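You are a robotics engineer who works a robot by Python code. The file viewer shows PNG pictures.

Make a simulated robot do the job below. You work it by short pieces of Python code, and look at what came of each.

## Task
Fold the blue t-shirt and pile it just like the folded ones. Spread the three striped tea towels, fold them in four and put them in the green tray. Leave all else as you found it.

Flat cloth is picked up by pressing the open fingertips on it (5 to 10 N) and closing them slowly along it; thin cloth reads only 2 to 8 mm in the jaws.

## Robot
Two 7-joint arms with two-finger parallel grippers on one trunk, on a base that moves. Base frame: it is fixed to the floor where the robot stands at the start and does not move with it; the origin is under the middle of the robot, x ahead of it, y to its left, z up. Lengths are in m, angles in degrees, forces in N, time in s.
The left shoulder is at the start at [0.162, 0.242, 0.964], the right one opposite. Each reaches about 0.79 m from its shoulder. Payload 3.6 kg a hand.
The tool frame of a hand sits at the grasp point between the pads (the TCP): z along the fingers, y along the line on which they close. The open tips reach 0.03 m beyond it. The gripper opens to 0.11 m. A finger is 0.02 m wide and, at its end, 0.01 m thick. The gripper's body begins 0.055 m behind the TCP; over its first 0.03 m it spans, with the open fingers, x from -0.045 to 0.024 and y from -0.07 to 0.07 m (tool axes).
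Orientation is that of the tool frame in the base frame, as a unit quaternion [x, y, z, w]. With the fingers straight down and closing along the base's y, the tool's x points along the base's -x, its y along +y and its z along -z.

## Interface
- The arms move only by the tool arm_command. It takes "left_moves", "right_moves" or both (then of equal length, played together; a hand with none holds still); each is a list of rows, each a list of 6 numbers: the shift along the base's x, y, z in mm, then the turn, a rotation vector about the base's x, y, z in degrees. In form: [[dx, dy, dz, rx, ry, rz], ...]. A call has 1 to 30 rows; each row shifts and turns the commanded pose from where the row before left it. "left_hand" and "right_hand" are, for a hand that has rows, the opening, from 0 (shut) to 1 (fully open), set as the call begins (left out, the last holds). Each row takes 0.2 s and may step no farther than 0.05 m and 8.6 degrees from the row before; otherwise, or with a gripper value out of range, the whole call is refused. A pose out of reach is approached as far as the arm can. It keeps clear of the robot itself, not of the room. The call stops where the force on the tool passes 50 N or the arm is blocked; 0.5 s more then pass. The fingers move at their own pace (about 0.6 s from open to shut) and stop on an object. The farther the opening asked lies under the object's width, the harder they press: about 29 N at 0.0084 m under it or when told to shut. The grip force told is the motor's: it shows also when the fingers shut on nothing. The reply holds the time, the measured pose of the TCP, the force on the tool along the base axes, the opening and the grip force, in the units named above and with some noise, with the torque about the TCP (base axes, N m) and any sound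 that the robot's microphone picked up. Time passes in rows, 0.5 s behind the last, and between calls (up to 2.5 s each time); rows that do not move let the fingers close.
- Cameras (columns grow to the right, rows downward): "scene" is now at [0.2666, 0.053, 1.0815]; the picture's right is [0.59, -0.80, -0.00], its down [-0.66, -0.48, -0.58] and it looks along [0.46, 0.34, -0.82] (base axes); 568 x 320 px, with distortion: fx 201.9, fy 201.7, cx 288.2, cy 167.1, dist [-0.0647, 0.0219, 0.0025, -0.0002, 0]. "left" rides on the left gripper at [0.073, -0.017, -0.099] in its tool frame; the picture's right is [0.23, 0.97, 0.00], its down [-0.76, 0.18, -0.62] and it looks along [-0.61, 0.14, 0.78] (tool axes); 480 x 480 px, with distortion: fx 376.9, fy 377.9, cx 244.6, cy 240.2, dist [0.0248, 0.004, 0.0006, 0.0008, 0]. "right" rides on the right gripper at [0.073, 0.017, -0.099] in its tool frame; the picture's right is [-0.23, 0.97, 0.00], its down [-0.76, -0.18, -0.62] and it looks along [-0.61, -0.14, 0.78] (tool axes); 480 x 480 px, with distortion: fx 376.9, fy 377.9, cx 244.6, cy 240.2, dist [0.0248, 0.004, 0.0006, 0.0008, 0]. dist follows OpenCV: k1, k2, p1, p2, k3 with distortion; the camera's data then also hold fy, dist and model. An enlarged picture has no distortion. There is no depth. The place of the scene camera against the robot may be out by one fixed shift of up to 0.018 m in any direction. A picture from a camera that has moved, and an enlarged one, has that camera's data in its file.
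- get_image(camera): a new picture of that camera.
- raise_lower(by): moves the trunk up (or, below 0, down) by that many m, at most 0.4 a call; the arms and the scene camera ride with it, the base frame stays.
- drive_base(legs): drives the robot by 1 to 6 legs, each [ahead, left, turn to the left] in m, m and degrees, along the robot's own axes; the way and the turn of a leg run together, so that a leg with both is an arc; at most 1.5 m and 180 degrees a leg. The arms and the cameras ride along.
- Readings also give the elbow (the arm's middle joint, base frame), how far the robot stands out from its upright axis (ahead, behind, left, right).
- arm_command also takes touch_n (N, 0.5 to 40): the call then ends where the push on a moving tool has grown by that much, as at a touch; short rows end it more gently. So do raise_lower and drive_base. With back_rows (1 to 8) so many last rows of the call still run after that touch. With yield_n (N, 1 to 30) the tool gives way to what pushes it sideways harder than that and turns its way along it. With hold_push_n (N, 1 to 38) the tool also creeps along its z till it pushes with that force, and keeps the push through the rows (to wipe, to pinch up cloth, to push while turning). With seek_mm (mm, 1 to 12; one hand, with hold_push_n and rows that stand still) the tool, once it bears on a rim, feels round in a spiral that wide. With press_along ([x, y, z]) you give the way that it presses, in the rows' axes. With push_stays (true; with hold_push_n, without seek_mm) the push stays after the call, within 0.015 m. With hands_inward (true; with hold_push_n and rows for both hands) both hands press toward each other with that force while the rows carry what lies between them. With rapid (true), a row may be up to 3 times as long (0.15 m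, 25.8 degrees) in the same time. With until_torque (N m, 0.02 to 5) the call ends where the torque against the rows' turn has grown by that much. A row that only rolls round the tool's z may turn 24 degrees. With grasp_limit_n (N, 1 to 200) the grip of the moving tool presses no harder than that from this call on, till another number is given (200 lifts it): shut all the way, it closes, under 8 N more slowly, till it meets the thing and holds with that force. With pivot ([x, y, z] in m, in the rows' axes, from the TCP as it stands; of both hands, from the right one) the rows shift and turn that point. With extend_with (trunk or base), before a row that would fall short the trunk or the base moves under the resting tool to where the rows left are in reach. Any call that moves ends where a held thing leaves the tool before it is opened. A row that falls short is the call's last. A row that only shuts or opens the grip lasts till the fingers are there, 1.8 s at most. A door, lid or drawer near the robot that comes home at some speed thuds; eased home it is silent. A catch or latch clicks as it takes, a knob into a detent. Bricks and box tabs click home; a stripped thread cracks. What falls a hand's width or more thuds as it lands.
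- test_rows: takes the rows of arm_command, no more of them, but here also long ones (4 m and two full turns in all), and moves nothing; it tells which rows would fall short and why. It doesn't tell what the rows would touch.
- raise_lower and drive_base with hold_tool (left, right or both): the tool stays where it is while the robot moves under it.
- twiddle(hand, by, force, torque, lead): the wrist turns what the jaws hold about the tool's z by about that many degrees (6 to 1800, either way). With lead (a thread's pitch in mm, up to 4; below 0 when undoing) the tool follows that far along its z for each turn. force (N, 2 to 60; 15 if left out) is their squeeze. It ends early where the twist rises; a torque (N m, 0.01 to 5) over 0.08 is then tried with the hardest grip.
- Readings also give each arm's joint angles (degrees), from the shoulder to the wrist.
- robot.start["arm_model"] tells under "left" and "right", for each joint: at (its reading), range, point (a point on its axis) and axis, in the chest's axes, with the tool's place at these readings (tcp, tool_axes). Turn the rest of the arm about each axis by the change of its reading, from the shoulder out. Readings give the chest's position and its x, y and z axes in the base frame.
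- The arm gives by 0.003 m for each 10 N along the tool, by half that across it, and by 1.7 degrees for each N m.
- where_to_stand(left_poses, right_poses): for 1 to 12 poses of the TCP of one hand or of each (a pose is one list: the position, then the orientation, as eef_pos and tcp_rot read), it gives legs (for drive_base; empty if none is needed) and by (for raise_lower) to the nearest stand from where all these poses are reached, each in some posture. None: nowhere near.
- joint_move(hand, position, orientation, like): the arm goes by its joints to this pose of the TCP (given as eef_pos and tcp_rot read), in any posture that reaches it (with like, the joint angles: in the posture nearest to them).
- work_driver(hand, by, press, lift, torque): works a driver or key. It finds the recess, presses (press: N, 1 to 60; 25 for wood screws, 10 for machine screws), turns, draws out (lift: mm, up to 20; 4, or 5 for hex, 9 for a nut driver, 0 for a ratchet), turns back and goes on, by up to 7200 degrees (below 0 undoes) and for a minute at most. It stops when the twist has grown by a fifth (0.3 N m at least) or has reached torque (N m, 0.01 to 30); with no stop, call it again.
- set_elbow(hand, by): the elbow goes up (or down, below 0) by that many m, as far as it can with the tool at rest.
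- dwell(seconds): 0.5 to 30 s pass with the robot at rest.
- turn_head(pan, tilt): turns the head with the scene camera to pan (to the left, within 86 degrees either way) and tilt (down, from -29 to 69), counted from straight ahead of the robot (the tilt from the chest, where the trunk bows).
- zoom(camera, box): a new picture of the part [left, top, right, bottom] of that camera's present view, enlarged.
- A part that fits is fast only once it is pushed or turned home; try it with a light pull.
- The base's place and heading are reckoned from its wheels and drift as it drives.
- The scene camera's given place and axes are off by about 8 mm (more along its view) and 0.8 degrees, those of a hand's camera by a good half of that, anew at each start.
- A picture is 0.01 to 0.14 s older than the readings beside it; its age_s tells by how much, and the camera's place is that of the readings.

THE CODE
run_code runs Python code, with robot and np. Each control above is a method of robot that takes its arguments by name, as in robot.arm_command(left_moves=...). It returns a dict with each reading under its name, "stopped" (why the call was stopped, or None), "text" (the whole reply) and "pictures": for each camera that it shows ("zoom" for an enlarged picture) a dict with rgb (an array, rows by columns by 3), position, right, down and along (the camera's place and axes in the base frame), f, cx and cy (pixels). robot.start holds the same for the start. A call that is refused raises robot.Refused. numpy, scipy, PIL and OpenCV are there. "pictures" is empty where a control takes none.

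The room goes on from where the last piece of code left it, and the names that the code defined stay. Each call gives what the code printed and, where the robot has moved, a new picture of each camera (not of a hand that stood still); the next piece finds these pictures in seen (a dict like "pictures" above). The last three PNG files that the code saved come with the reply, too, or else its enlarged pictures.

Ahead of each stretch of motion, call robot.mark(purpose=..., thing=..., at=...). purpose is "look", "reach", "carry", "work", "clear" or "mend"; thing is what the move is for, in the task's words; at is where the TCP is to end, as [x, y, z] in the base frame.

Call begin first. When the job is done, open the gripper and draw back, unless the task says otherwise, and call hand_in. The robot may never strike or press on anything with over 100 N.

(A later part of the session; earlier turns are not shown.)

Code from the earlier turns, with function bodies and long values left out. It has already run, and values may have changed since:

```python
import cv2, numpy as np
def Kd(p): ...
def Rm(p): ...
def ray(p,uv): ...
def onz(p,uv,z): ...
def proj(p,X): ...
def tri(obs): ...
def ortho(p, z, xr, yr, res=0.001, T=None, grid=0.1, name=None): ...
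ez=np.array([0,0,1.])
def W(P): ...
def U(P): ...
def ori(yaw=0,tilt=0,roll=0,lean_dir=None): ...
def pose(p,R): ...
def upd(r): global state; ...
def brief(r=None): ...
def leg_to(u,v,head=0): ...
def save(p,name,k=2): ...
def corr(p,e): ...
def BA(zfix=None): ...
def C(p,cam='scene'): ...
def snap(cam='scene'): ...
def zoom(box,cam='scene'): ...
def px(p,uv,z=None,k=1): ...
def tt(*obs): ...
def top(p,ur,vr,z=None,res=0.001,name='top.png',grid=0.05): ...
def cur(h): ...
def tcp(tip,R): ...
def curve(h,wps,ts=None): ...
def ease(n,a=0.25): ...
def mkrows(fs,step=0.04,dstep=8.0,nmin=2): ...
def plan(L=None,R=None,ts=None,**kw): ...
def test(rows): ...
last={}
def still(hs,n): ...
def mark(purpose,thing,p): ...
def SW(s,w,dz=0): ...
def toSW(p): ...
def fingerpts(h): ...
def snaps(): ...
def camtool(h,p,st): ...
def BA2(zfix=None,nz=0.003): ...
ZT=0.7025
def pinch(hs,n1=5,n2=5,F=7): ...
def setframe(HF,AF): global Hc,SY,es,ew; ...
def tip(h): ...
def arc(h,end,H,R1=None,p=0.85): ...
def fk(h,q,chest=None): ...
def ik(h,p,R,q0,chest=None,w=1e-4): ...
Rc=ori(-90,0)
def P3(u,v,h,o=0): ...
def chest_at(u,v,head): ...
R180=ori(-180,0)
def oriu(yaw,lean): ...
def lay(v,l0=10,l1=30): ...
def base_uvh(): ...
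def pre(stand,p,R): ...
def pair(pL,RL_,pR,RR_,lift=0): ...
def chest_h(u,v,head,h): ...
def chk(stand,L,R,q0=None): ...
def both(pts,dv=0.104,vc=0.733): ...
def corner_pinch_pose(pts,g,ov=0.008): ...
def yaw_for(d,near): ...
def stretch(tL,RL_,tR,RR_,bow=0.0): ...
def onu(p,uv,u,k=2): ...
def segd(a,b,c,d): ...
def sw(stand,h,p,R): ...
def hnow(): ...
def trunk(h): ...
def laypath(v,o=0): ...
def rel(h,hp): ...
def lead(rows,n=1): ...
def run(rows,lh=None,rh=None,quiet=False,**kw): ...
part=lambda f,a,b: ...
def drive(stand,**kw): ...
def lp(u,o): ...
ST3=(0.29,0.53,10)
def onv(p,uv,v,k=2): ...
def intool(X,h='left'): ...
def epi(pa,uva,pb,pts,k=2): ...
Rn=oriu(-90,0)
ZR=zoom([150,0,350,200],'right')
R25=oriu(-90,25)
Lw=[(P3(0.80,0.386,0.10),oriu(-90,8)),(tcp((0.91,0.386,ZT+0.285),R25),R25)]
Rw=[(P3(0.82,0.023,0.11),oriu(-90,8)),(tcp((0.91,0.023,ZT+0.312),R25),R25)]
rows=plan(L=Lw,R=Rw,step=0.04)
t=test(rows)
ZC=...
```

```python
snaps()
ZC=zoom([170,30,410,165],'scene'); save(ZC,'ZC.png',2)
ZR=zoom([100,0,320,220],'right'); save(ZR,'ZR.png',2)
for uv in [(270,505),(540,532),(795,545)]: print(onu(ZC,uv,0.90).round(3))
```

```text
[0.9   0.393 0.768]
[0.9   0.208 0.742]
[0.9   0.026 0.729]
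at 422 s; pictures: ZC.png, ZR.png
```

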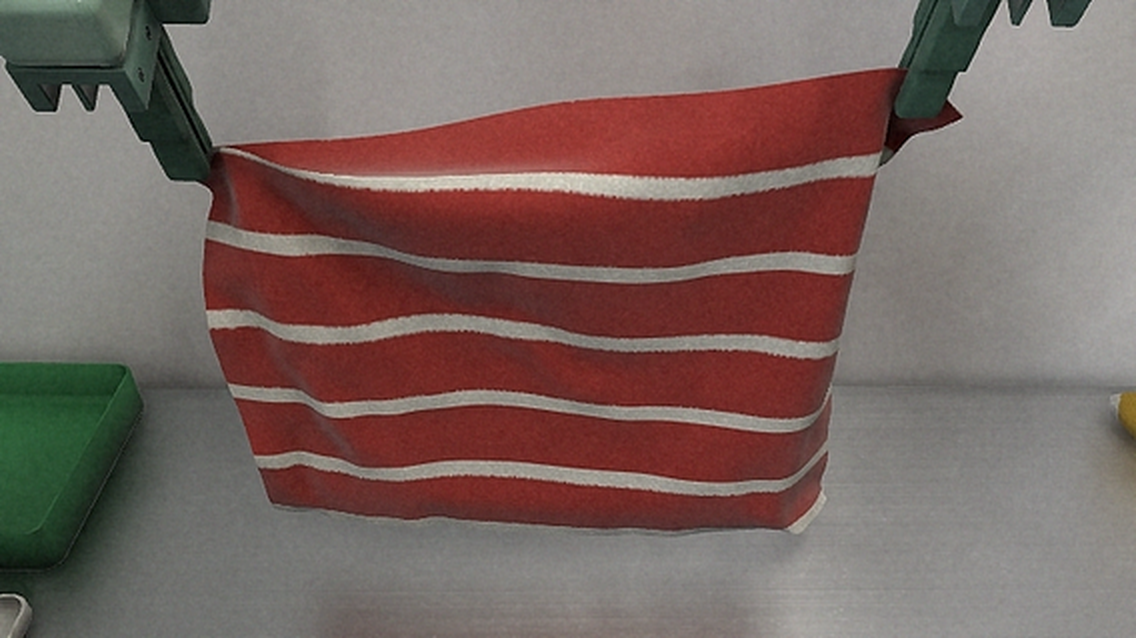

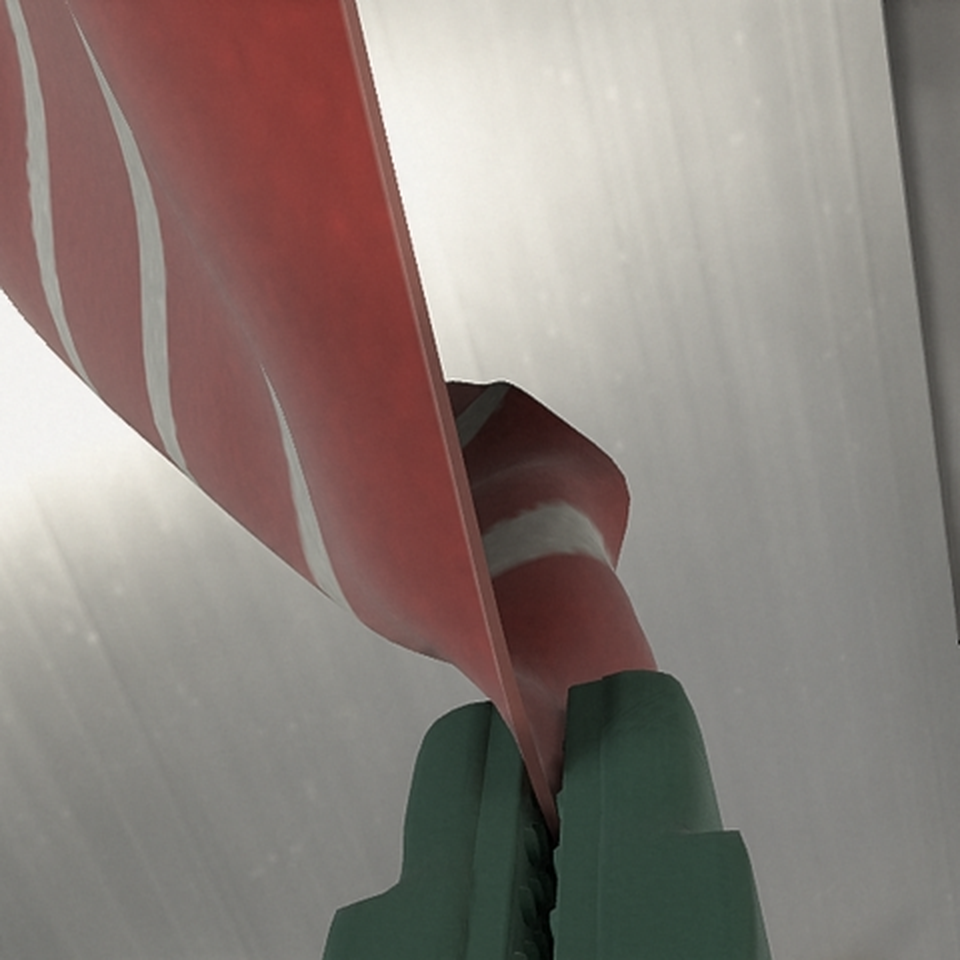

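```python
def TP(u,v,h,R): return (tcp((u,v,ZT+h),R),R)
Lw=[TP(0.85,0.387,0.235,R25),TP(0.78,0.387,0.185,oriu(-90,22)),TP(0.63,0.387,0.042,oriu(-90,10)),TP(0.585,0.387,0.014,oriu(-90,6))]
Rw=[TP(0.85,0.023,0.275,oriu(-100,25)),TP(0.775,0.023,0.225,oriu(-110,22)),TP(0.60,0.023,0.05,oriu(-110,8)),TP(0.552,0.023,0.012,oriu(-105,3))]
rows=plan(L=Lw,R=Rw,ts=[0.17,0.37,0.87,1.0],step=0.035)
t=test(rows)
if 'short' not in t:
    mark('work','red striped tea towel',Lw[-1][0])
    run(rows); snaps()
    top(last['scene'],(0.45,0.95),(-0.1,0.5),name='top.png')
```

```text
18 rows: every row is in reach
t 426.7 stopped=None
 l tcp [0.5814 0.3871 0.7469] tip [0.5846 0.3872 0.7171] z [ 0.11  0.   -0.99] y [0.99 0.   0.11] F [ 0.3 -0.6  0.2] gap 0.0023 gf 28.7
    q [73.8, 54.8, -82.7, 135.7, -157.3, 107.8, 136.0] elbow [0.486 0.666 0.952]
 r tcp [0.5498 0.023  0.7444] tip [0.5515 0.0231 0.7144] z [ 0.06  0.   -1.  ] y [ 0.97 -0.26  0.05] F [0.5 0.7 0. ] gap 0.0018 gf 29.4
    q [106.6, 41.7, -120.5, 137.5, -140.6, 83.3, 1.6] elbow [ 0.555 -0.246  1.044]
 base uv [0.1902 0.1854] head -0.6 trunk [-0.176, 0.587] chest [0.291 0.187 1.063]
at 427 s; pictures: scene, right, left, top.png
```

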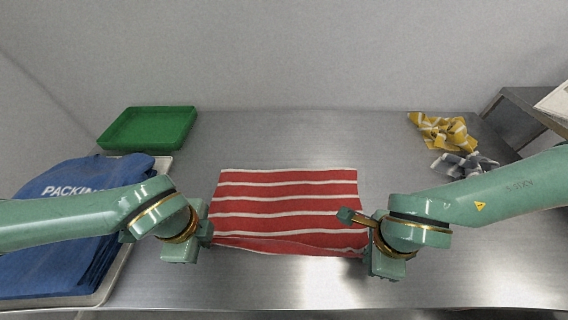

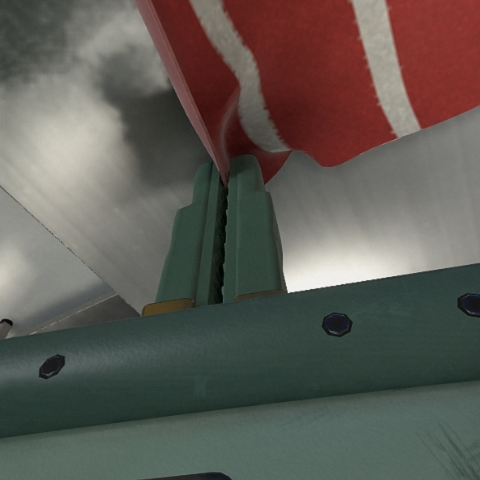

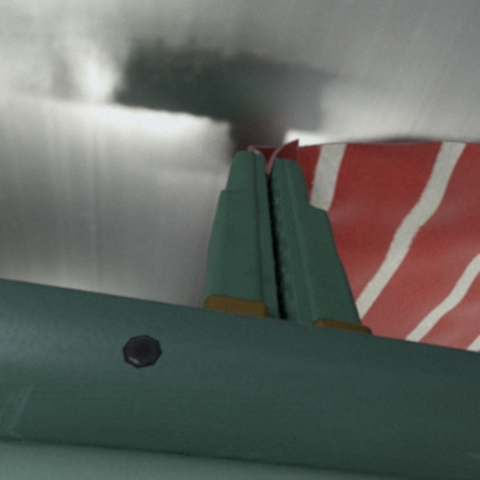

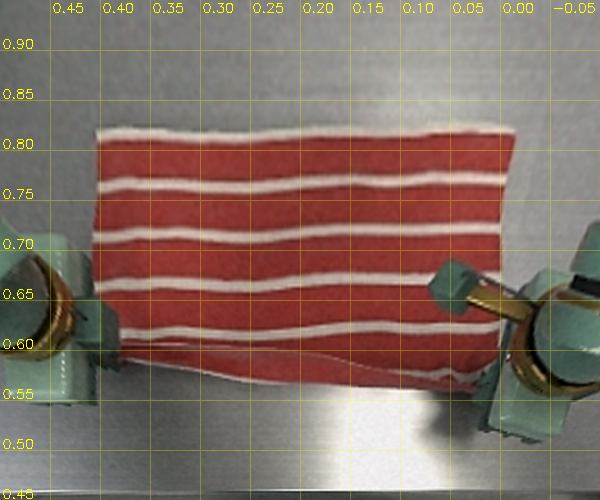

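```python
hR=(P3(0.805,0.195,0.085),R180); hL=(P3(0.535,0.195,0.085),R180)
Rb=oriu(-90,-3)
Lw=[TP(0.578,0.388,0.010,oriu(-90,5)),TP(0.515,0.389,0.008,oriu(-90,-8)),TP(0.515,0.385,0.06,oriu(-105,-5)),(P3(0.53,0.31,0.09),ori(-140)),hL]
Rw=[TP(0.546,0.021,0.012,oriu(-105,2)),TP(0.505,0.012,0.012,oriu(-105,-8)),TP(0.52,0.012,0.06,oriu(-115,-5)),(P3(0.69,0.04,0.10),ori(-145)),hR]
rows=plan(L=Lw,R=Rw,ts=[0.07,0.28,0.42,0.70,1.0],step=0.04)
t=test(rows)
if 'short' not in t:
    mark('clear','red striped tea towel',hL[0])
    r1={k:v[:10] for k,v in rows.items()}; r2={k:v[10:] for k,v in rows.items()}
    run(lead(rows),lh=0.3,rh=0.3); snaps()
    top(last['scene'],(0.45,0.95),(-0.1,0.5),name='top.png')
```

```text
24 rows: left hand would fall short: row 11 (row 11: joint 4 at its end (1 is at the shoulder); short by 0.007 m and 3.0 degrees; another posture of the arm reaches the last pose; with extend_with the robot looks for a place from which the rows are in reach)
at 427 s; pictures: scene
```

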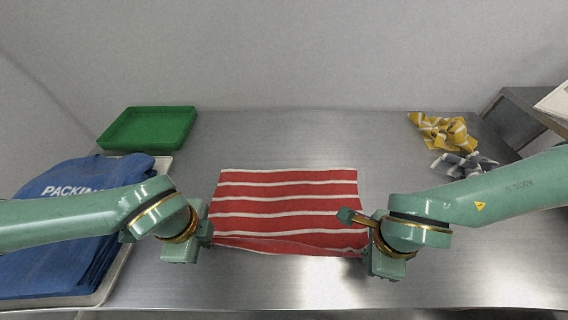

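```python
Lw=[TP(0.578,0.388,0.010,oriu(-90,5)),TP(0.515,0.389,0.008,oriu(-90,-10)),TP(0.52,0.375,0.075,oriu(-105,-12))]
Rw=[TP(0.546,0.021,0.012,oriu(-105,2)),TP(0.505,0.012,0.012,oriu(-105,-8)),TP(0.53,0.015,0.075,oriu(-115,-6))]
rows=plan(L=Lw,R=Rw,ts=[0.14,0.62,1.0],step=0.025)
t=test(rows)
if 'short' not in t:
    mark('clear','red striped tea towel',Lw[-1][0])
    run(lead(rows),lh=0.3,rh=0.3); snaps()
    top(last['scene'],(0.45,0.95),(-0.1,0.5),name='top.png')
```

```text
10 rows: every row is in reach
t 429.6 stopped=None
 l tcp [0.5261 0.3752 0.8073] tip [0.5199 0.3751 0.7779] z [-0.21 -0.   -0.98] y [ 0.95 -0.25 -0.2 ] F [-0.  -0.1  0.2] gap 0.0333 gf 0.1
    q [81.5, 52.9, -78.6, 138.5, -134.2, 118.5, 120.2] elbow [0.507 0.659 0.975]
 r tcp [0.5333 0.0145 0.8077] tip [0.5301 0.0145 0.7779] z [-0.11 -0.   -0.99] y [ 0.9  -0.42 -0.1 ] F [ 0.3  0.6 -0.1] gap 0.0330 gf 0.1
    q [113.6, 46.2, -112.8, 139.6, -120.0, 88.8, 0.6] elbow [ 0.54  -0.263  1.077]
 base uv [0.1902 0.1854] head -0.6 trunk [-0.176, 0.587] chest [0.29  0.187 1.063]
at 430 s; pictures: scene, right, left, top.png
```

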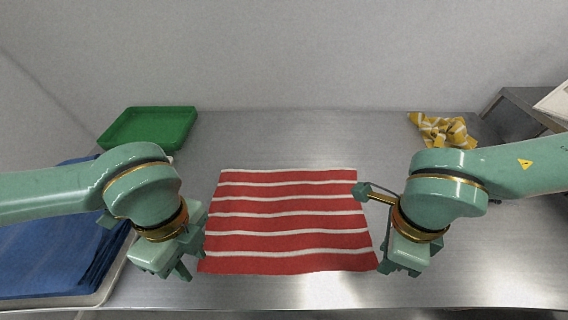

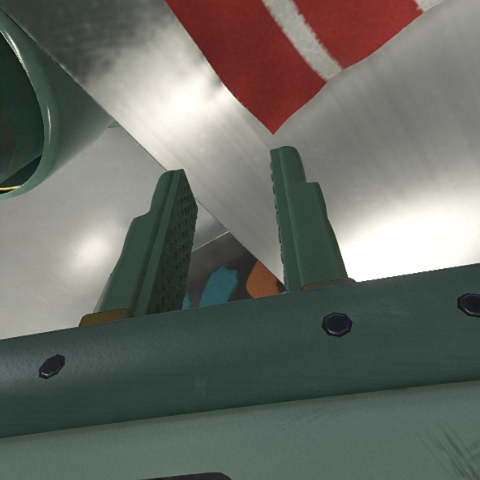

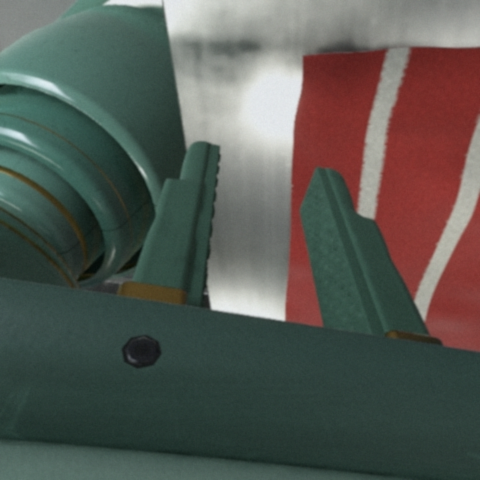

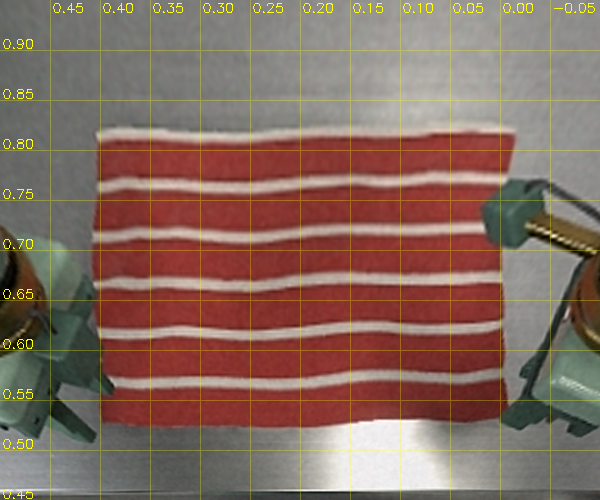

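```python
g=0.048
pR=P3(0.809,0.205,0.005); pL=P3(0.537,0.207,0.005,0.002)
Lw=[(P3(0.535,0.30,0.085),ori(-145)),(pL+0.05*ez,R180),(pL+0.02*ez,R180),(pL,R180)]
Rw=[(P3(0.70,0.07,0.09),ori(-150)),(pR+0.05*ez,R180),(pR+0.02*ez,R180),(pR,R180)]
rows=plan(L=Lw,R=Rw,ts=[0.38,0.76,0.89,1.0],step=0.04)
t=test(rows)
if 'short' not in t:
    mark('reach','red striped tea towel',pL)
    run(rows,lh=g/0.11,rh=g/0.11,quiet=True)
    pinch(['left','right'],4,4); snaps()
```

```text
19 rows: every row is in reach
push [([0.1, 0.9, 4.3], 0.7319), ([1.1, -0.4, 8.0], 0.7321)]
t 437.3 stopped=None
 l tcp [0.5375 0.2066 0.7317] tip [0.5375 0.2066 0.7017] z [-0.  0. -1.] y [-0. -1. -0.] F [-0.   0.6  5.8] gap 0.0026 gf 29.1
    q [88.9, 16.2, -102.1, 121.4, -144.8, 102.2, 76.4] elbow [0.603 0.486 0.959]
 r tcp [0.8091 0.2053 0.732 ] tip [0.8092 0.2051 0.702 ] z [ 0. -0. -1.] y [ 0. -1.  0.] F [-0.5 -0.2  7.1] gap 0.0026 gf 28.9
    q [96.5, -7.6, -104.1, 41.9, -113.1, 88.5, 24.0] elbow [0.608 0.012 0.999]
 base uv [0.1902 0.1854] head -0.6 trunk [-0.176, 0.587] chest [0.29  0.187 1.062]
at 437 s; pictures: scene, right, left
```

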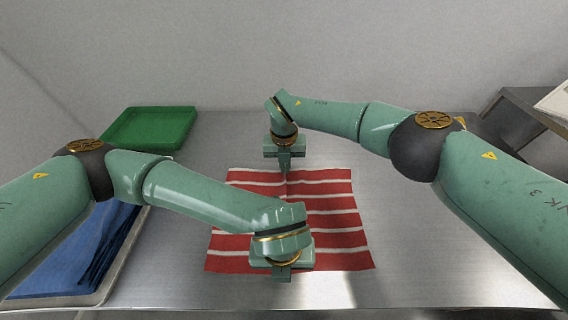

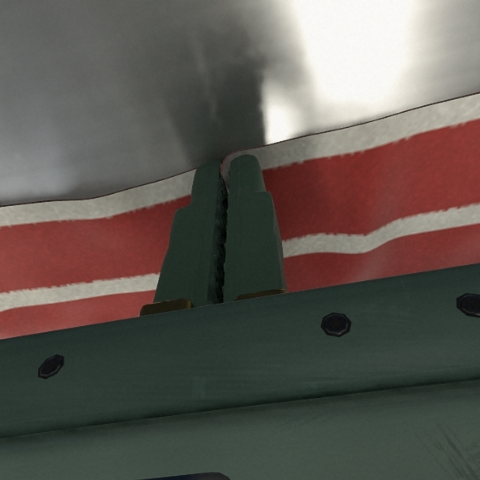

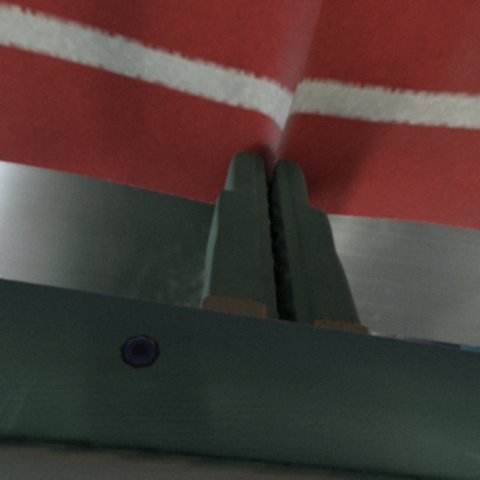

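```python
rows=plan(L=[(P3(0.536,0.208,0.21,0.002),R180)],R=[(P3(0.810,0.206,0.21),R180)],step=0.035)
t=test(rows)
if 'short' not in t:
    mark('work','red striped tea towel',P3(0.536,0.208,0.21))
    run(rows); snaps()
    ZR=zoom([165,20,295,190],'right'); save(ZR,'ZR.png',2)
    ZC=zoom([240,226,320,276],'scene'); save(ZC,'ZC.png',2)
```

```text
8 rows: every row is in reach
t 439.5 stopped=None
 l tcp [0.5363 0.2081 0.9427] tip [0.5363 0.2081 0.9127] z [ 0.  0. -1.] y [-0. -1.  0.] F [ 0.3  0.  -0.1] gap 0.0026 gf 28.8
    q [111.4, 15.5, -78.5, 126.3, -119.5, 120.4, 71.1] elbow [0.618 0.483 1.09 ]
 r tcp [0.8104 0.2061 0.9394] tip [0.8104 0.2059 0.9094] z [-0. -0. -1.] y [ 0. -1.  0.] F [ 0.2  0.6 -0.3] gap 0.0026 gf 29.2
    q [119.8, -4.9, -101.9, 48.7, -106.5, 108.8, 16.7] elbow [ 0.609 -0.002  1.124]
 base uv [0.1902 0.1854] head -0.6 trunk [-0.176, 0.587] chest [0.291 0.187 1.062]
at 440 s; pictures: scene, right, left, ZR.png, ZC.png
```

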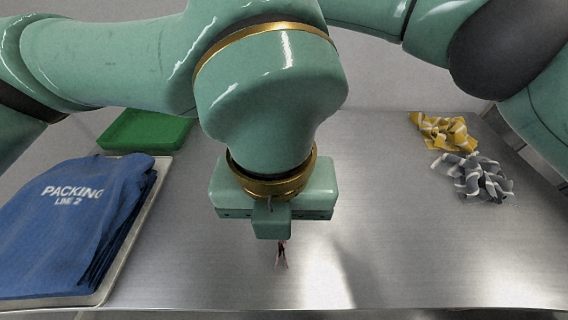

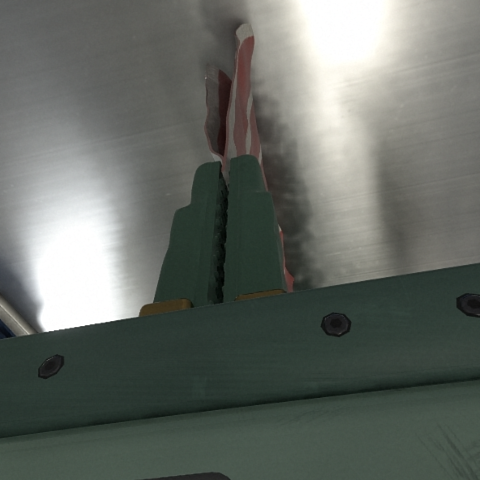

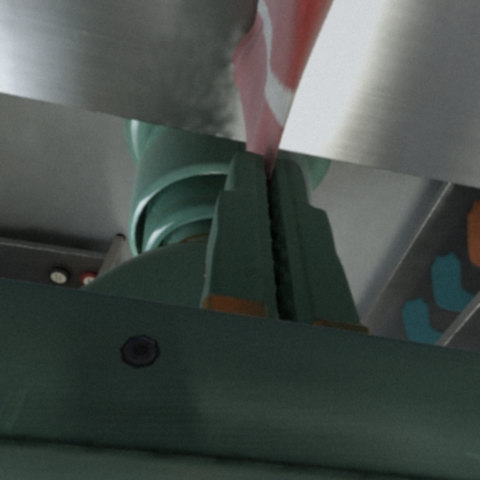

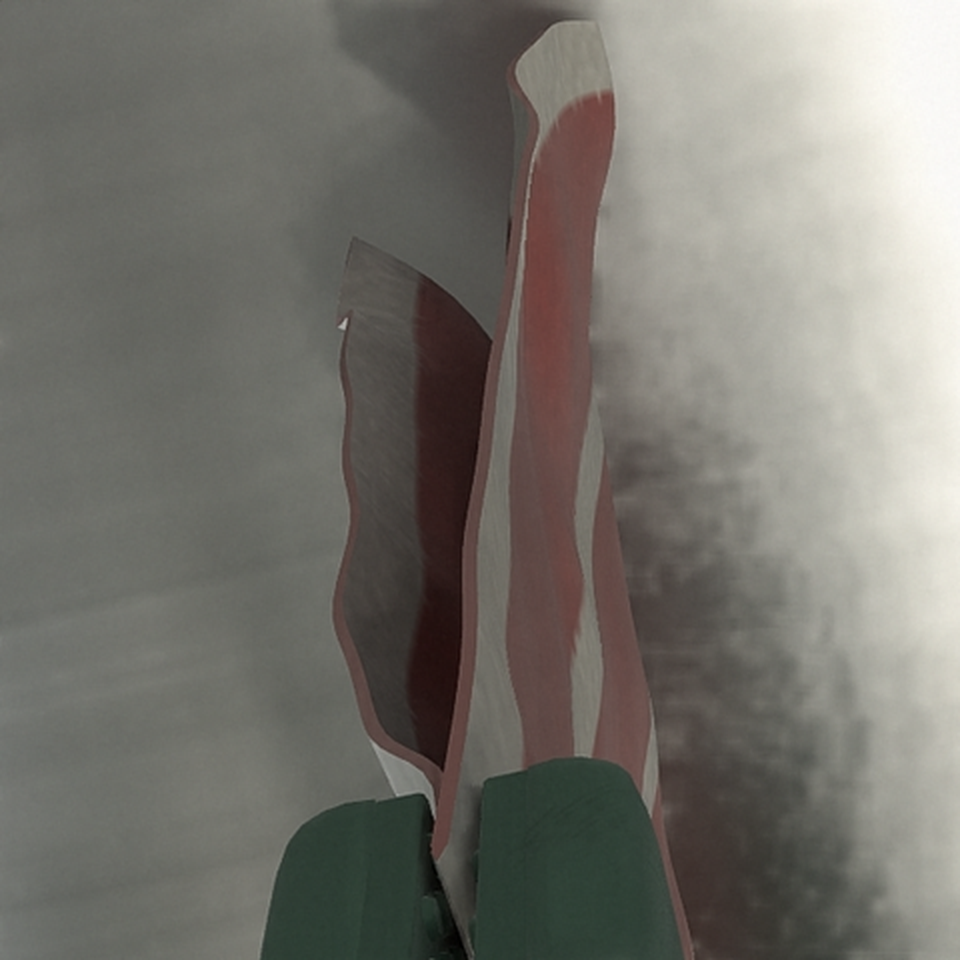

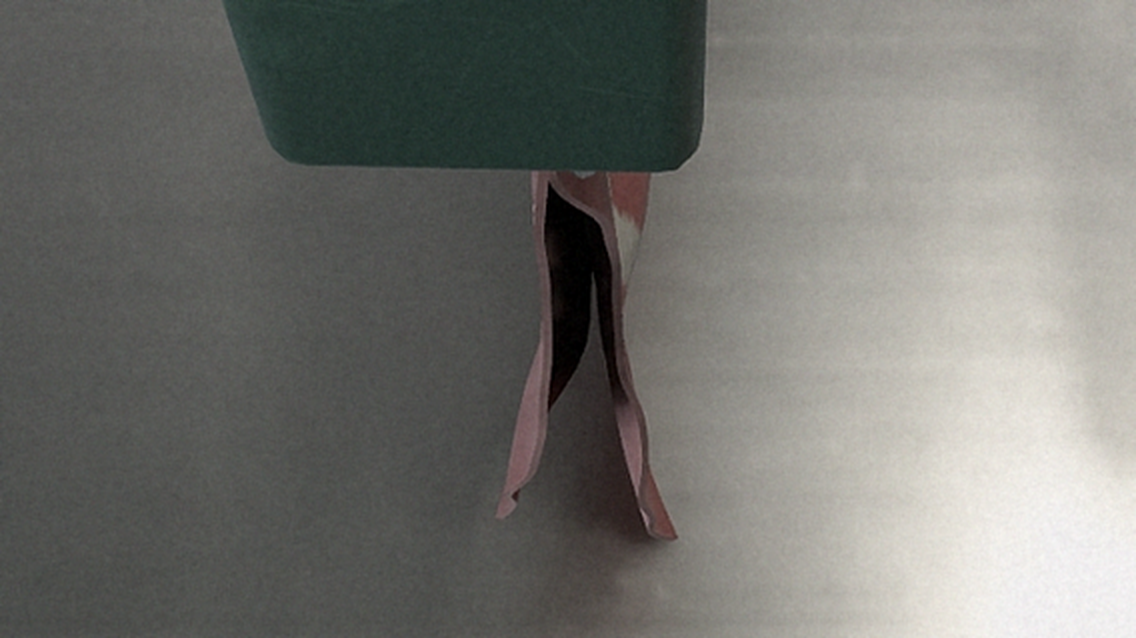

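```python
def lp(u,o): return [(P3(u,0.16,0.178,o),R180),(P3(u,0.11,0.13,o),R180),(P3(u,0.035,0.042,o),R180),(P3(u,0.004,0.010,o),R180)]
rows=plan(L=lp(0.536,0.001),R=lp(0.810,0),step=0.028)
t=test(rows)
if 'short' not in t:
    mark('work','red striped tea towel',P3(0.536,0.004,0.01))
    run(rows,quiet=True)
    hL=(P3(0.675,0.20,0.08),Rc); hR=(P3(0.675,-0.005,0.08),Rc)
    rows=plan(L=[(P3(0.536,-0.004,0.018),R180),(P3(0.54,-0.008,0.055),R180),(P3(0.60,0.14,0.085),ori(-140)),hL],
          R=[(P3(0.81,-0.004,0.016),R180),(P3(0.808,-0.008,0.055),R180),(P3(0.76,-0.02,0.085),ori(-140)),hR],ts=[0.08,0.25,0.62,1.0],step=0.04)
    t=test(rows)
    if 'short' not in t:
        mark('clear','red striped tea towel',hL[0])
        run(lead(rows),lh=0.44,rh=0.44); snaps()
        top(last['scene'],(0.45,0.95),(-0.15,0.35),name='top.png')
        top(last['left'],(0.58,0.77),(0.10,0.26),res=0.00025,name='tl.png',grid=0.01,z=ZT+0.002)
        top(last['right'],(0.60,0.76),(-0.08,0.08),res=0.00025,name='tr.png',grid=0.01,z=ZT+0.008)
```

```text
13 rows: every row is in reach
21 rows: every row is in reach
t 449.3 stopped=None
 l tcp [0.6749 0.1999 0.812 ] tip [0.6749 0.1999 0.782 ] z [-0.  0. -1.] y [ 1.  0. -0.] F [ 0.1 -0.  -0.1] gap 0.0489 gf 0.1
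    q [91.8, 15.4, -83.0, 99.5, -142.7, 117.1, 134.0] elbow [0.611 0.481 0.983]
 r tcp [ 0.6749 -0.0051  0.8125] tip [ 0.6747 -0.0053  0.7825] z [-0.01 -0.01 -1.  ] y [ 1.   -0.01 -0.01] F [ 0.3  0.6 -0.1] gap 0.0486 gf 0.0
    q [117.4, 42.8, -114.0, 114.3, -114.0, 85.8, -45.5] elbow [ 0.55  -0.249  1.093]
 base uv [0.1902 0.1854] head -0.6 trunk [-0.176, 0.587] chest [0.291 0.187 1.062]
at 449 s; pictures: scene, right, left, top.png, tl.png, tr.png
```

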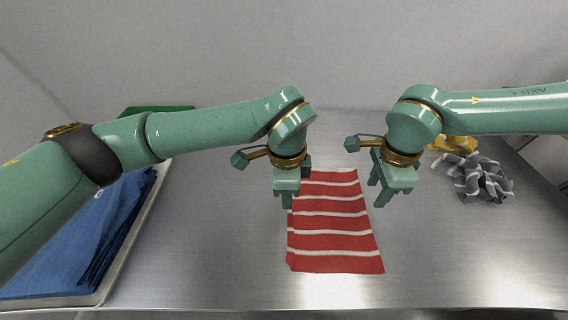

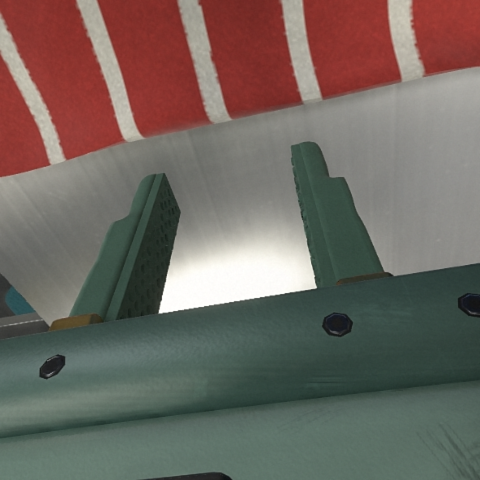

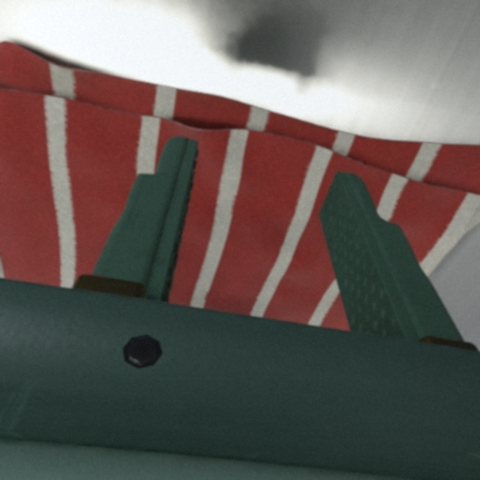

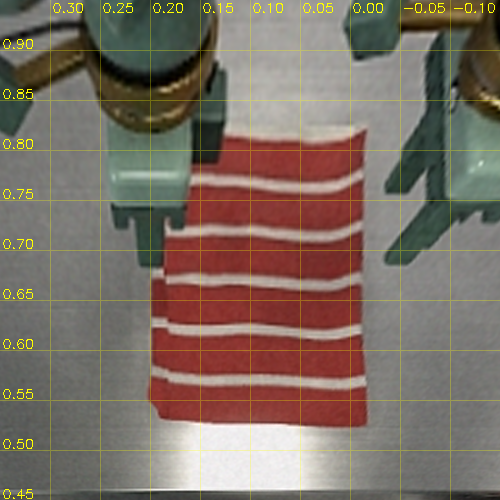

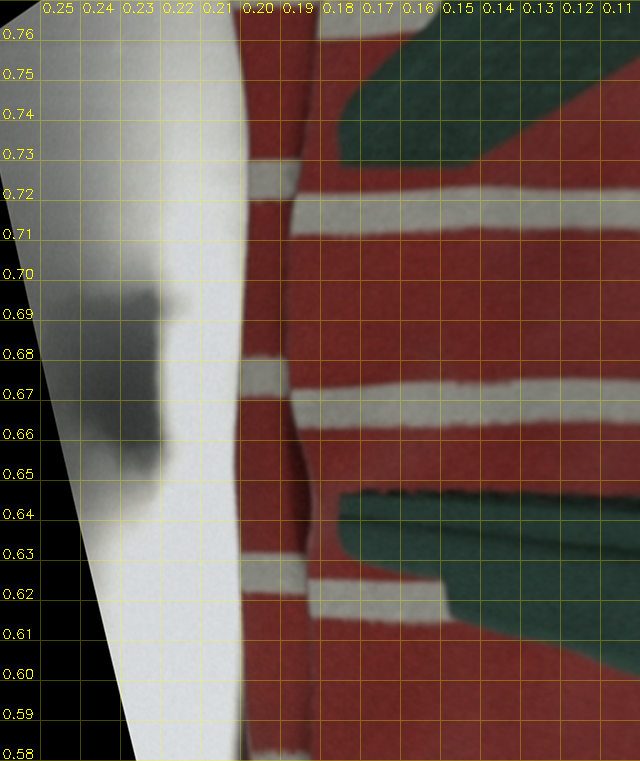

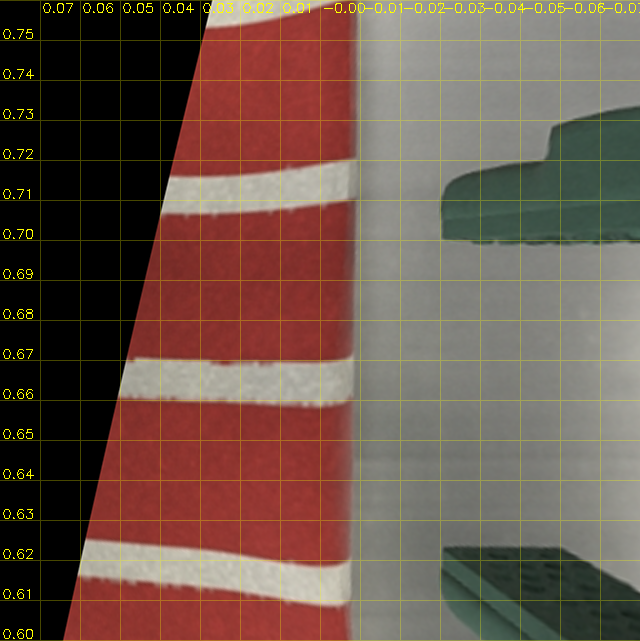

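```python
pL=P3(0.679,0.1995,0.005,0.001); pR=P3(0.672,-0.005,0.006)
rows=plan(L=[(pL+0.03*ez,Rc),(pL,Rc)],R=[(pR+0.03*ez,Rc),(pR,Rc)],step=0.025)
mark('reach','red striped tea towel',pL)
run(rows); snaps()
top(last['left'],(0.62,0.74),(0.14,0.26),res=0.00018,name='tl.png',grid=0.01,z=ZT+0.002)
top(last['right'],(0.61,0.73),(-0.06,0.06),res=0.00018,name='tr.png',grid=0.01,z=ZT+0.004)
```

```text
t 450.6 stopped=None
 l tcp [0.6795 0.1988 0.7378] tip [0.6795 0.1989 0.7078] z [ 0.  0. -1.] y [1. 0. 0.] F [ 0.2 -0.1  0.3] gap 0.0489 gf 0.0
    q [83.9, 14.4, -86.1, 93.9, -147.0, 109.3, 134.2] elbow [0.598 0.476 0.941]
 r tcp [ 0.6716 -0.0054  0.7383] tip [ 0.6716 -0.0054  0.7083] z [ 0.  0. -1.] y [1. 0. 0.] F [0.4 0.4 0.2] gap 0.0486 gf 0.1
    q [107.7, 41.3, -116.3, 111.0, -120.7, 77.7, -41.2] elbow [ 0.558 -0.243  1.05 ]
 base uv [0.1902 0.1854] head -0.6 trunk [-0.176, 0.587] chest [0.29  0.187 1.062]
at 451 s; pictures: scene, right, left, tl.png, tr.png
```

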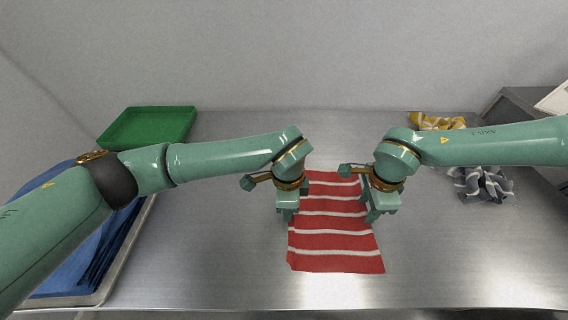

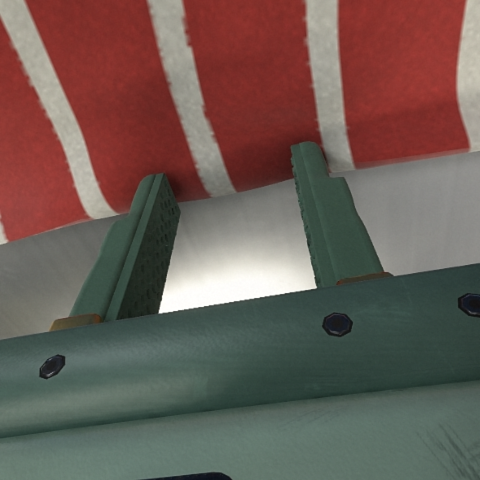

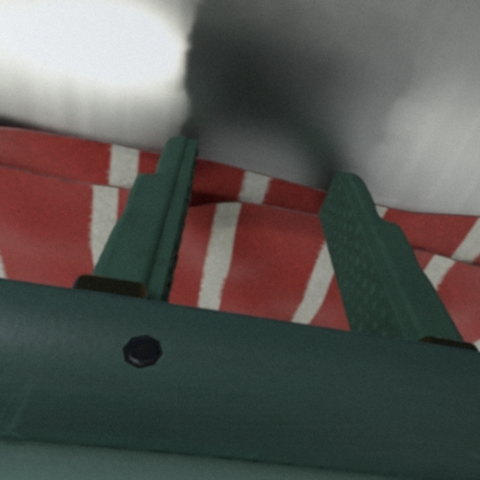

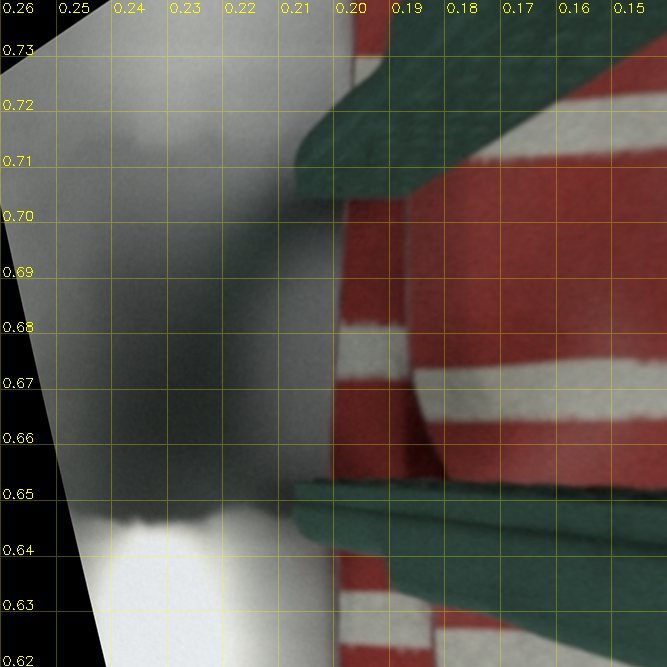

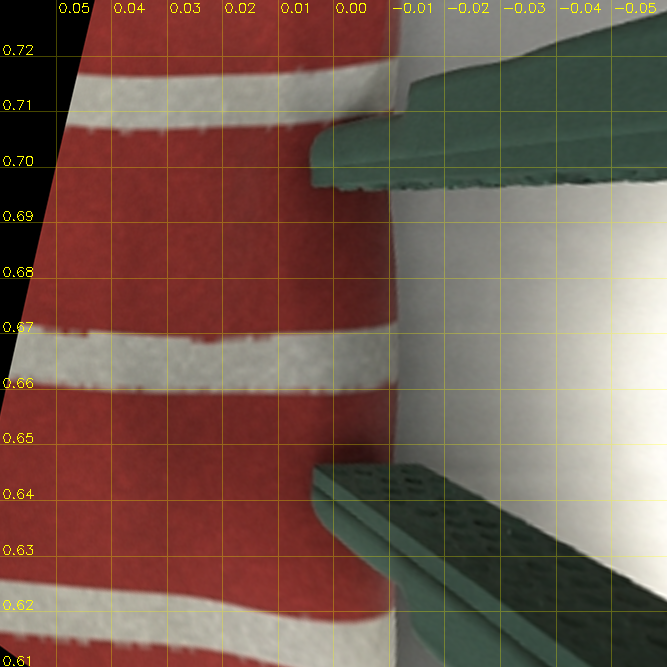

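```python
pinch(['left','right'],4,4,F=8); snaps()
ZL=zoom([150,80,390,320],'left'); save(ZL,'ZL.png',2)
```

```text
push [([0.5, 0.7, 8.0], 0.732), ([0.7, -0.9, 8.7], 0.7318)]
t 454.0 stopped=None
 l tcp [0.6789 0.1992 0.732 ] tip [0.679 0.199 0.702] z [ 0.   -0.01 -1.  ] y [ 1. -0.  0.] F [-0.6 -1.   7.7] gap 0.0018 gf 26.5
    q [82.9, 14.7, -86.0, 93.8, -147.4, 108.0, 134.2] elbow [0.596 0.477 0.936]
 r tcp [ 0.6715 -0.0042  0.732 ] tip [ 0.6718 -0.0041  0.702 ] z [ 0.01  0.   -1.  ] y [1.   0.01 0.01] F [-0.6  1.7  7.9] gap 0.0021 gf 28.9
    q [106.7, 41.0, -116.4, 110.5, -121.5, 76.8, -40.8] elbow [ 0.559 -0.241  1.046]
 base uv [0.1902 0.1854] head -0.6 trunk [-0.176, 0.587] chest [0.29  0.187 1.062]
at 454 s; pictures: scene, right, left, ZL.png
```

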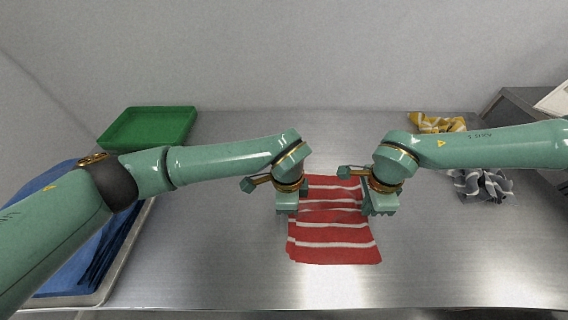

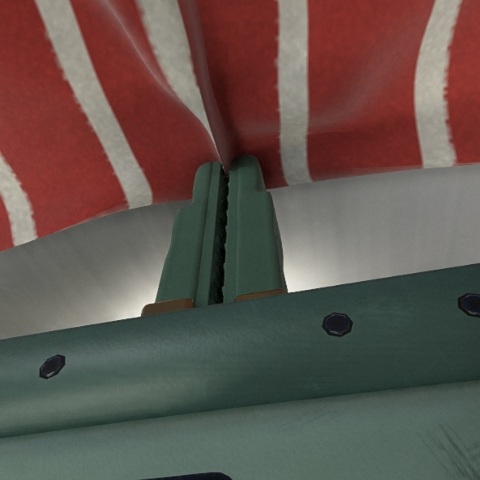

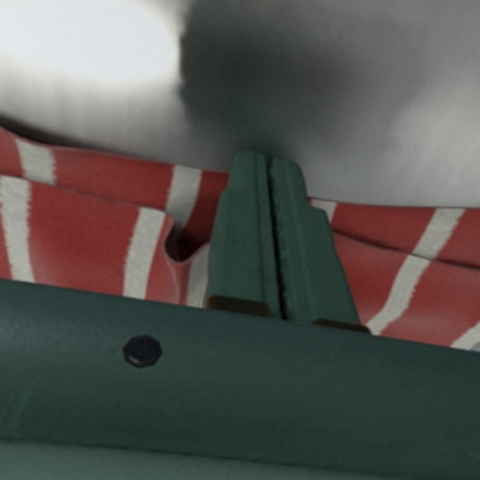

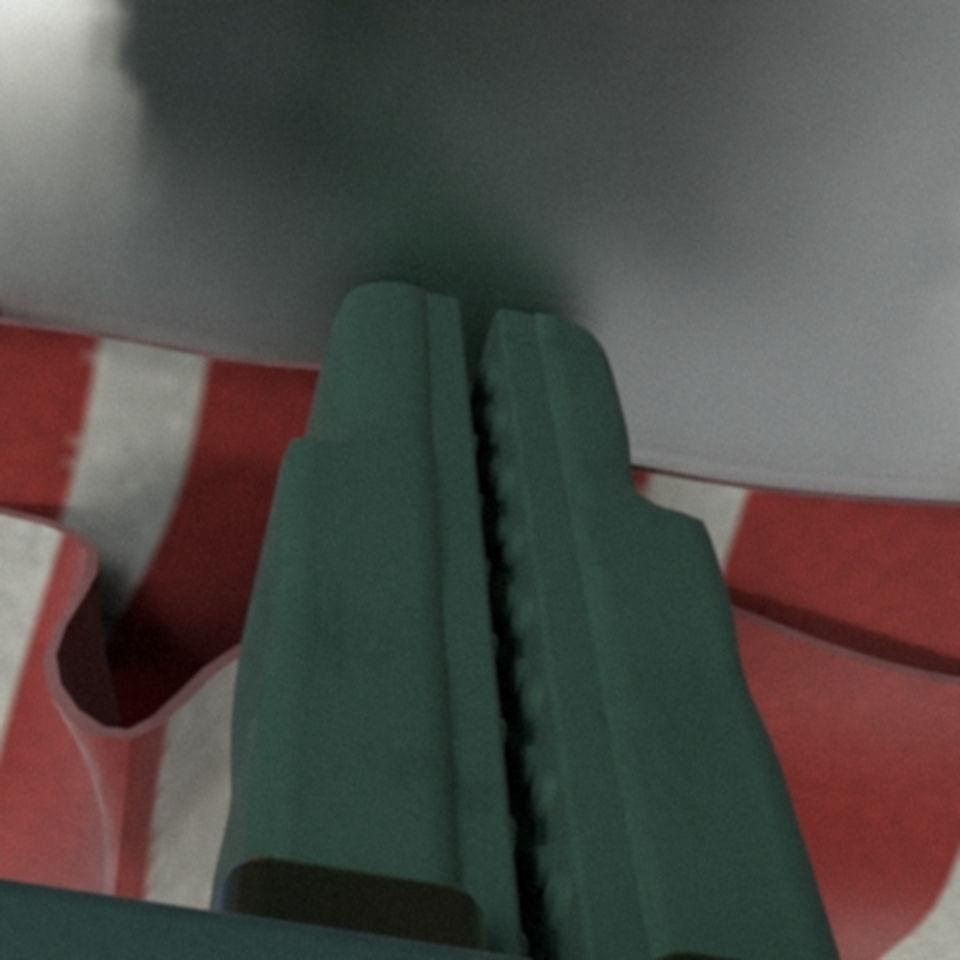

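```python
sep=np.linalg.norm((tip('left')-tip('right'))[:2]); print(sep)
vR3=0.706-0.105+0.004; vL3=vR3+sep
R30=oriu(-90,30)
cL=pre(ST3,tcp((0.99,vL3,0.925),R30),R30); cR=pre(ST3,tcp((0.99,vR3,0.925),R30),R30)
a,b=cur('left')[0],cur('right')[0]
rows=plan(L=[(a+0.14*ez,Rc),cL],R=[(b+0.14*ez,Rc),cR],ts=[0.42,1.0],step=0.03)
t=test(rows)
if 'short' not in t:
    mark('work','red striped tea towel',cL[0])
    run(rows); snaps()
    ZC=zoom([200,60,360,150],'scene'); save(ZC,'ZC.png',2)
    ZL=zoom([110,0,350,240],'left'); save(ZL,'ZL.png',2)
```

```text
0.2032137758789906
27 rows: every row is in reach
t 460.0 stopped=None
 l tcp [0.9148 0.3332 0.947 ] tip [0.9297 0.3306 0.9211] z [ 0.5  -0.09 -0.86] y [ 0.85 -0.15  0.5 ] F [ 0.3 -0.6  0.2] gap 0.0018 gf 26.3
    q [104.4, 25.5, -75.9, 72.7, -141.7, 93.1, 98.7] elbow [0.605 0.535 1.054]
 r tcp [0.8775 0.1324 0.947 ] tip [0.8921 0.1298 0.9209] z [ 0.49 -0.09 -0.87] y [ 0.86 -0.16  0.49] F [0.2 0.7 0. ] gap 0.0021 gf 28.7
    q [123.0, 9.2, -106.5, 71.2, -123.7, 86.9, -40.8] elbow [ 0.609 -0.08   1.139]
 base uv [0.1902 0.1854] head -0.6 trunk [-0.176, 0.587] chest [0.291 0.187 1.062]
at 461 s; pictures: scene, right, left, ZC.png, ZL.png
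```

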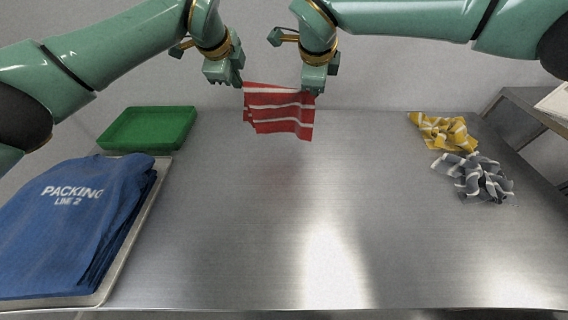

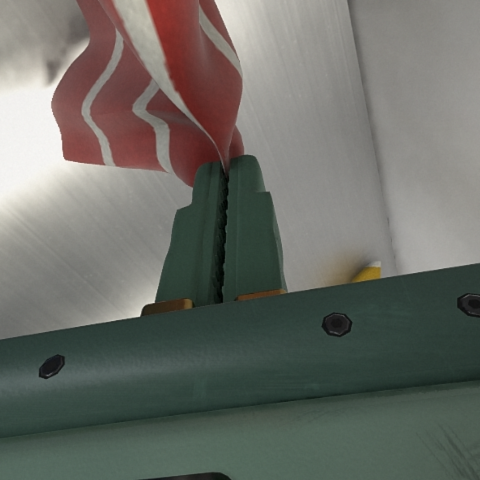

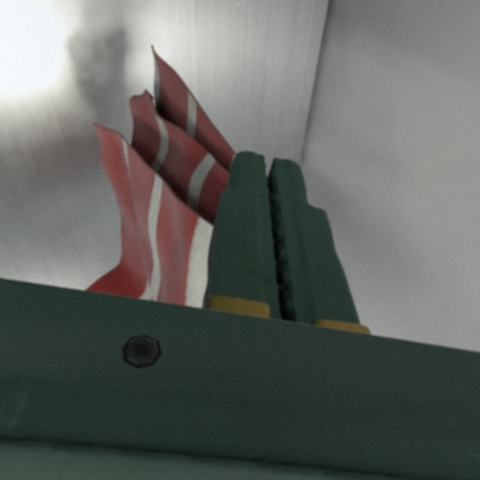

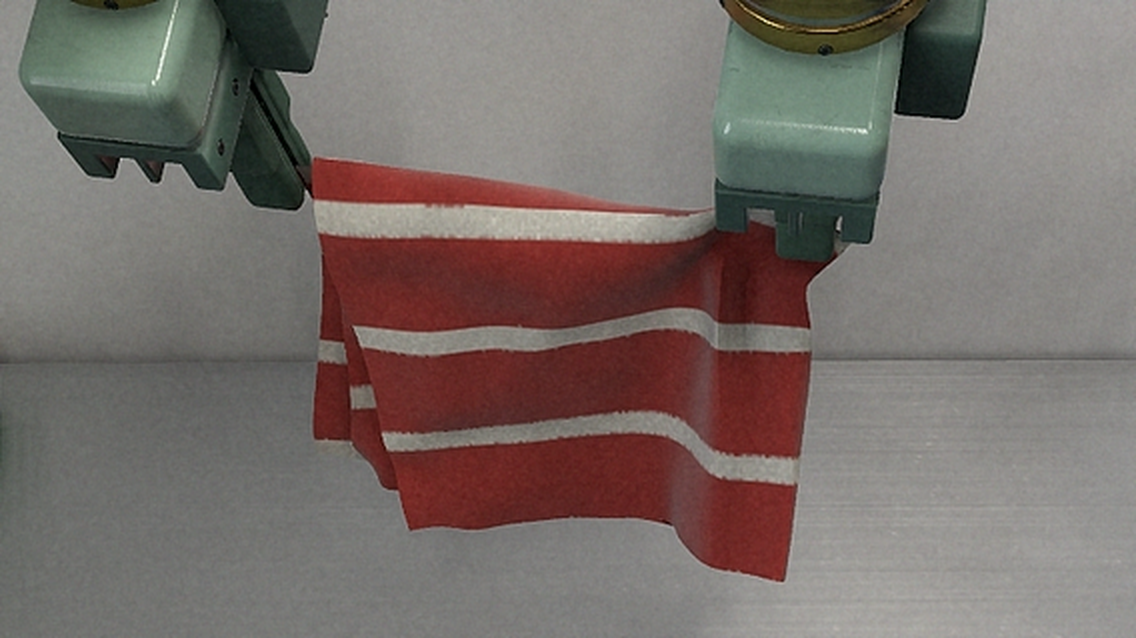

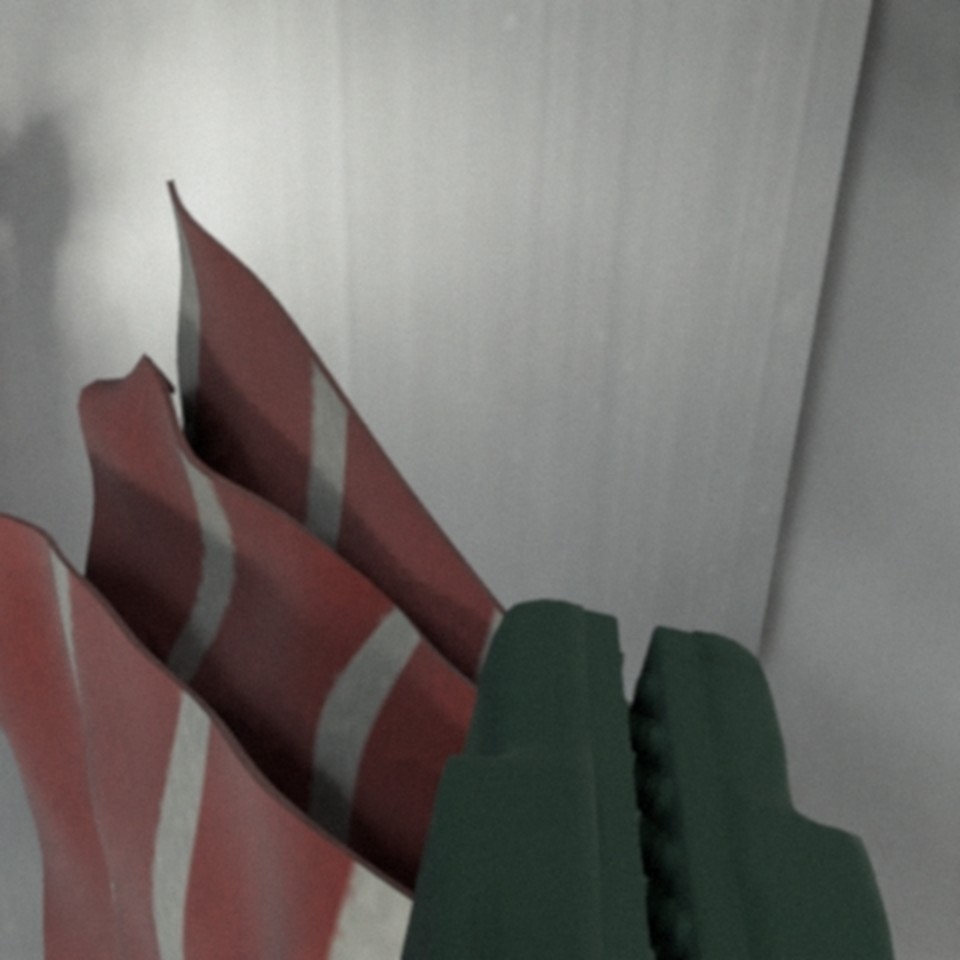

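```python
mark('carry','red striped tea towel',tcp((0.99,vL3,0.925),R30))
drive(ST3); brief(); snaps()
save(last['scene'],'s.png',2)
top(last['scene'],(0.80,1.15),(0.5,0.92),res=0.0006,name='top.png',z=0.742)
top(last['left'],(0.80,1.15),(0.5,0.92),res=0.0006,name='tl.png',z=0.742)
```

```text
drive [ 0.284  0.533 10.7  ] None
t 463.8 stopped=None
 l tcp [0.9669 0.8143 0.947 ] tip [0.982  0.8147 0.9211] z [ 0.5   0.01 -0.86] y [0.86 0.01 0.5 ] F [ 0.7 -0.4  0.1] gap 0.0018 gf 26.5
    q [104.4, 25.5, -75.9, 72.8, -141.7, 93.1, 98.7] elbow [0.625 0.953 1.054]
 r tcp [0.9693 0.61   0.9468] tip [0.9841 0.6102 0.9207] z [ 0.49  0.01 -0.87] y [0.87 0.   0.49] F [0.  0.9 0. ] gap 0.0021 gf 28.8
    q [123.0, 9.2, -106.5, 71.1, -123.7, 86.9, -40.9] elbow [0.746 0.35  1.139]
 base uv [0.2838 0.5328] head 10.7 trunk [-0.176, 0.588] chest [0.382 0.552 1.062]
at 464 s; pictures: scene, right, left, s.png, top.png, tl.png
```

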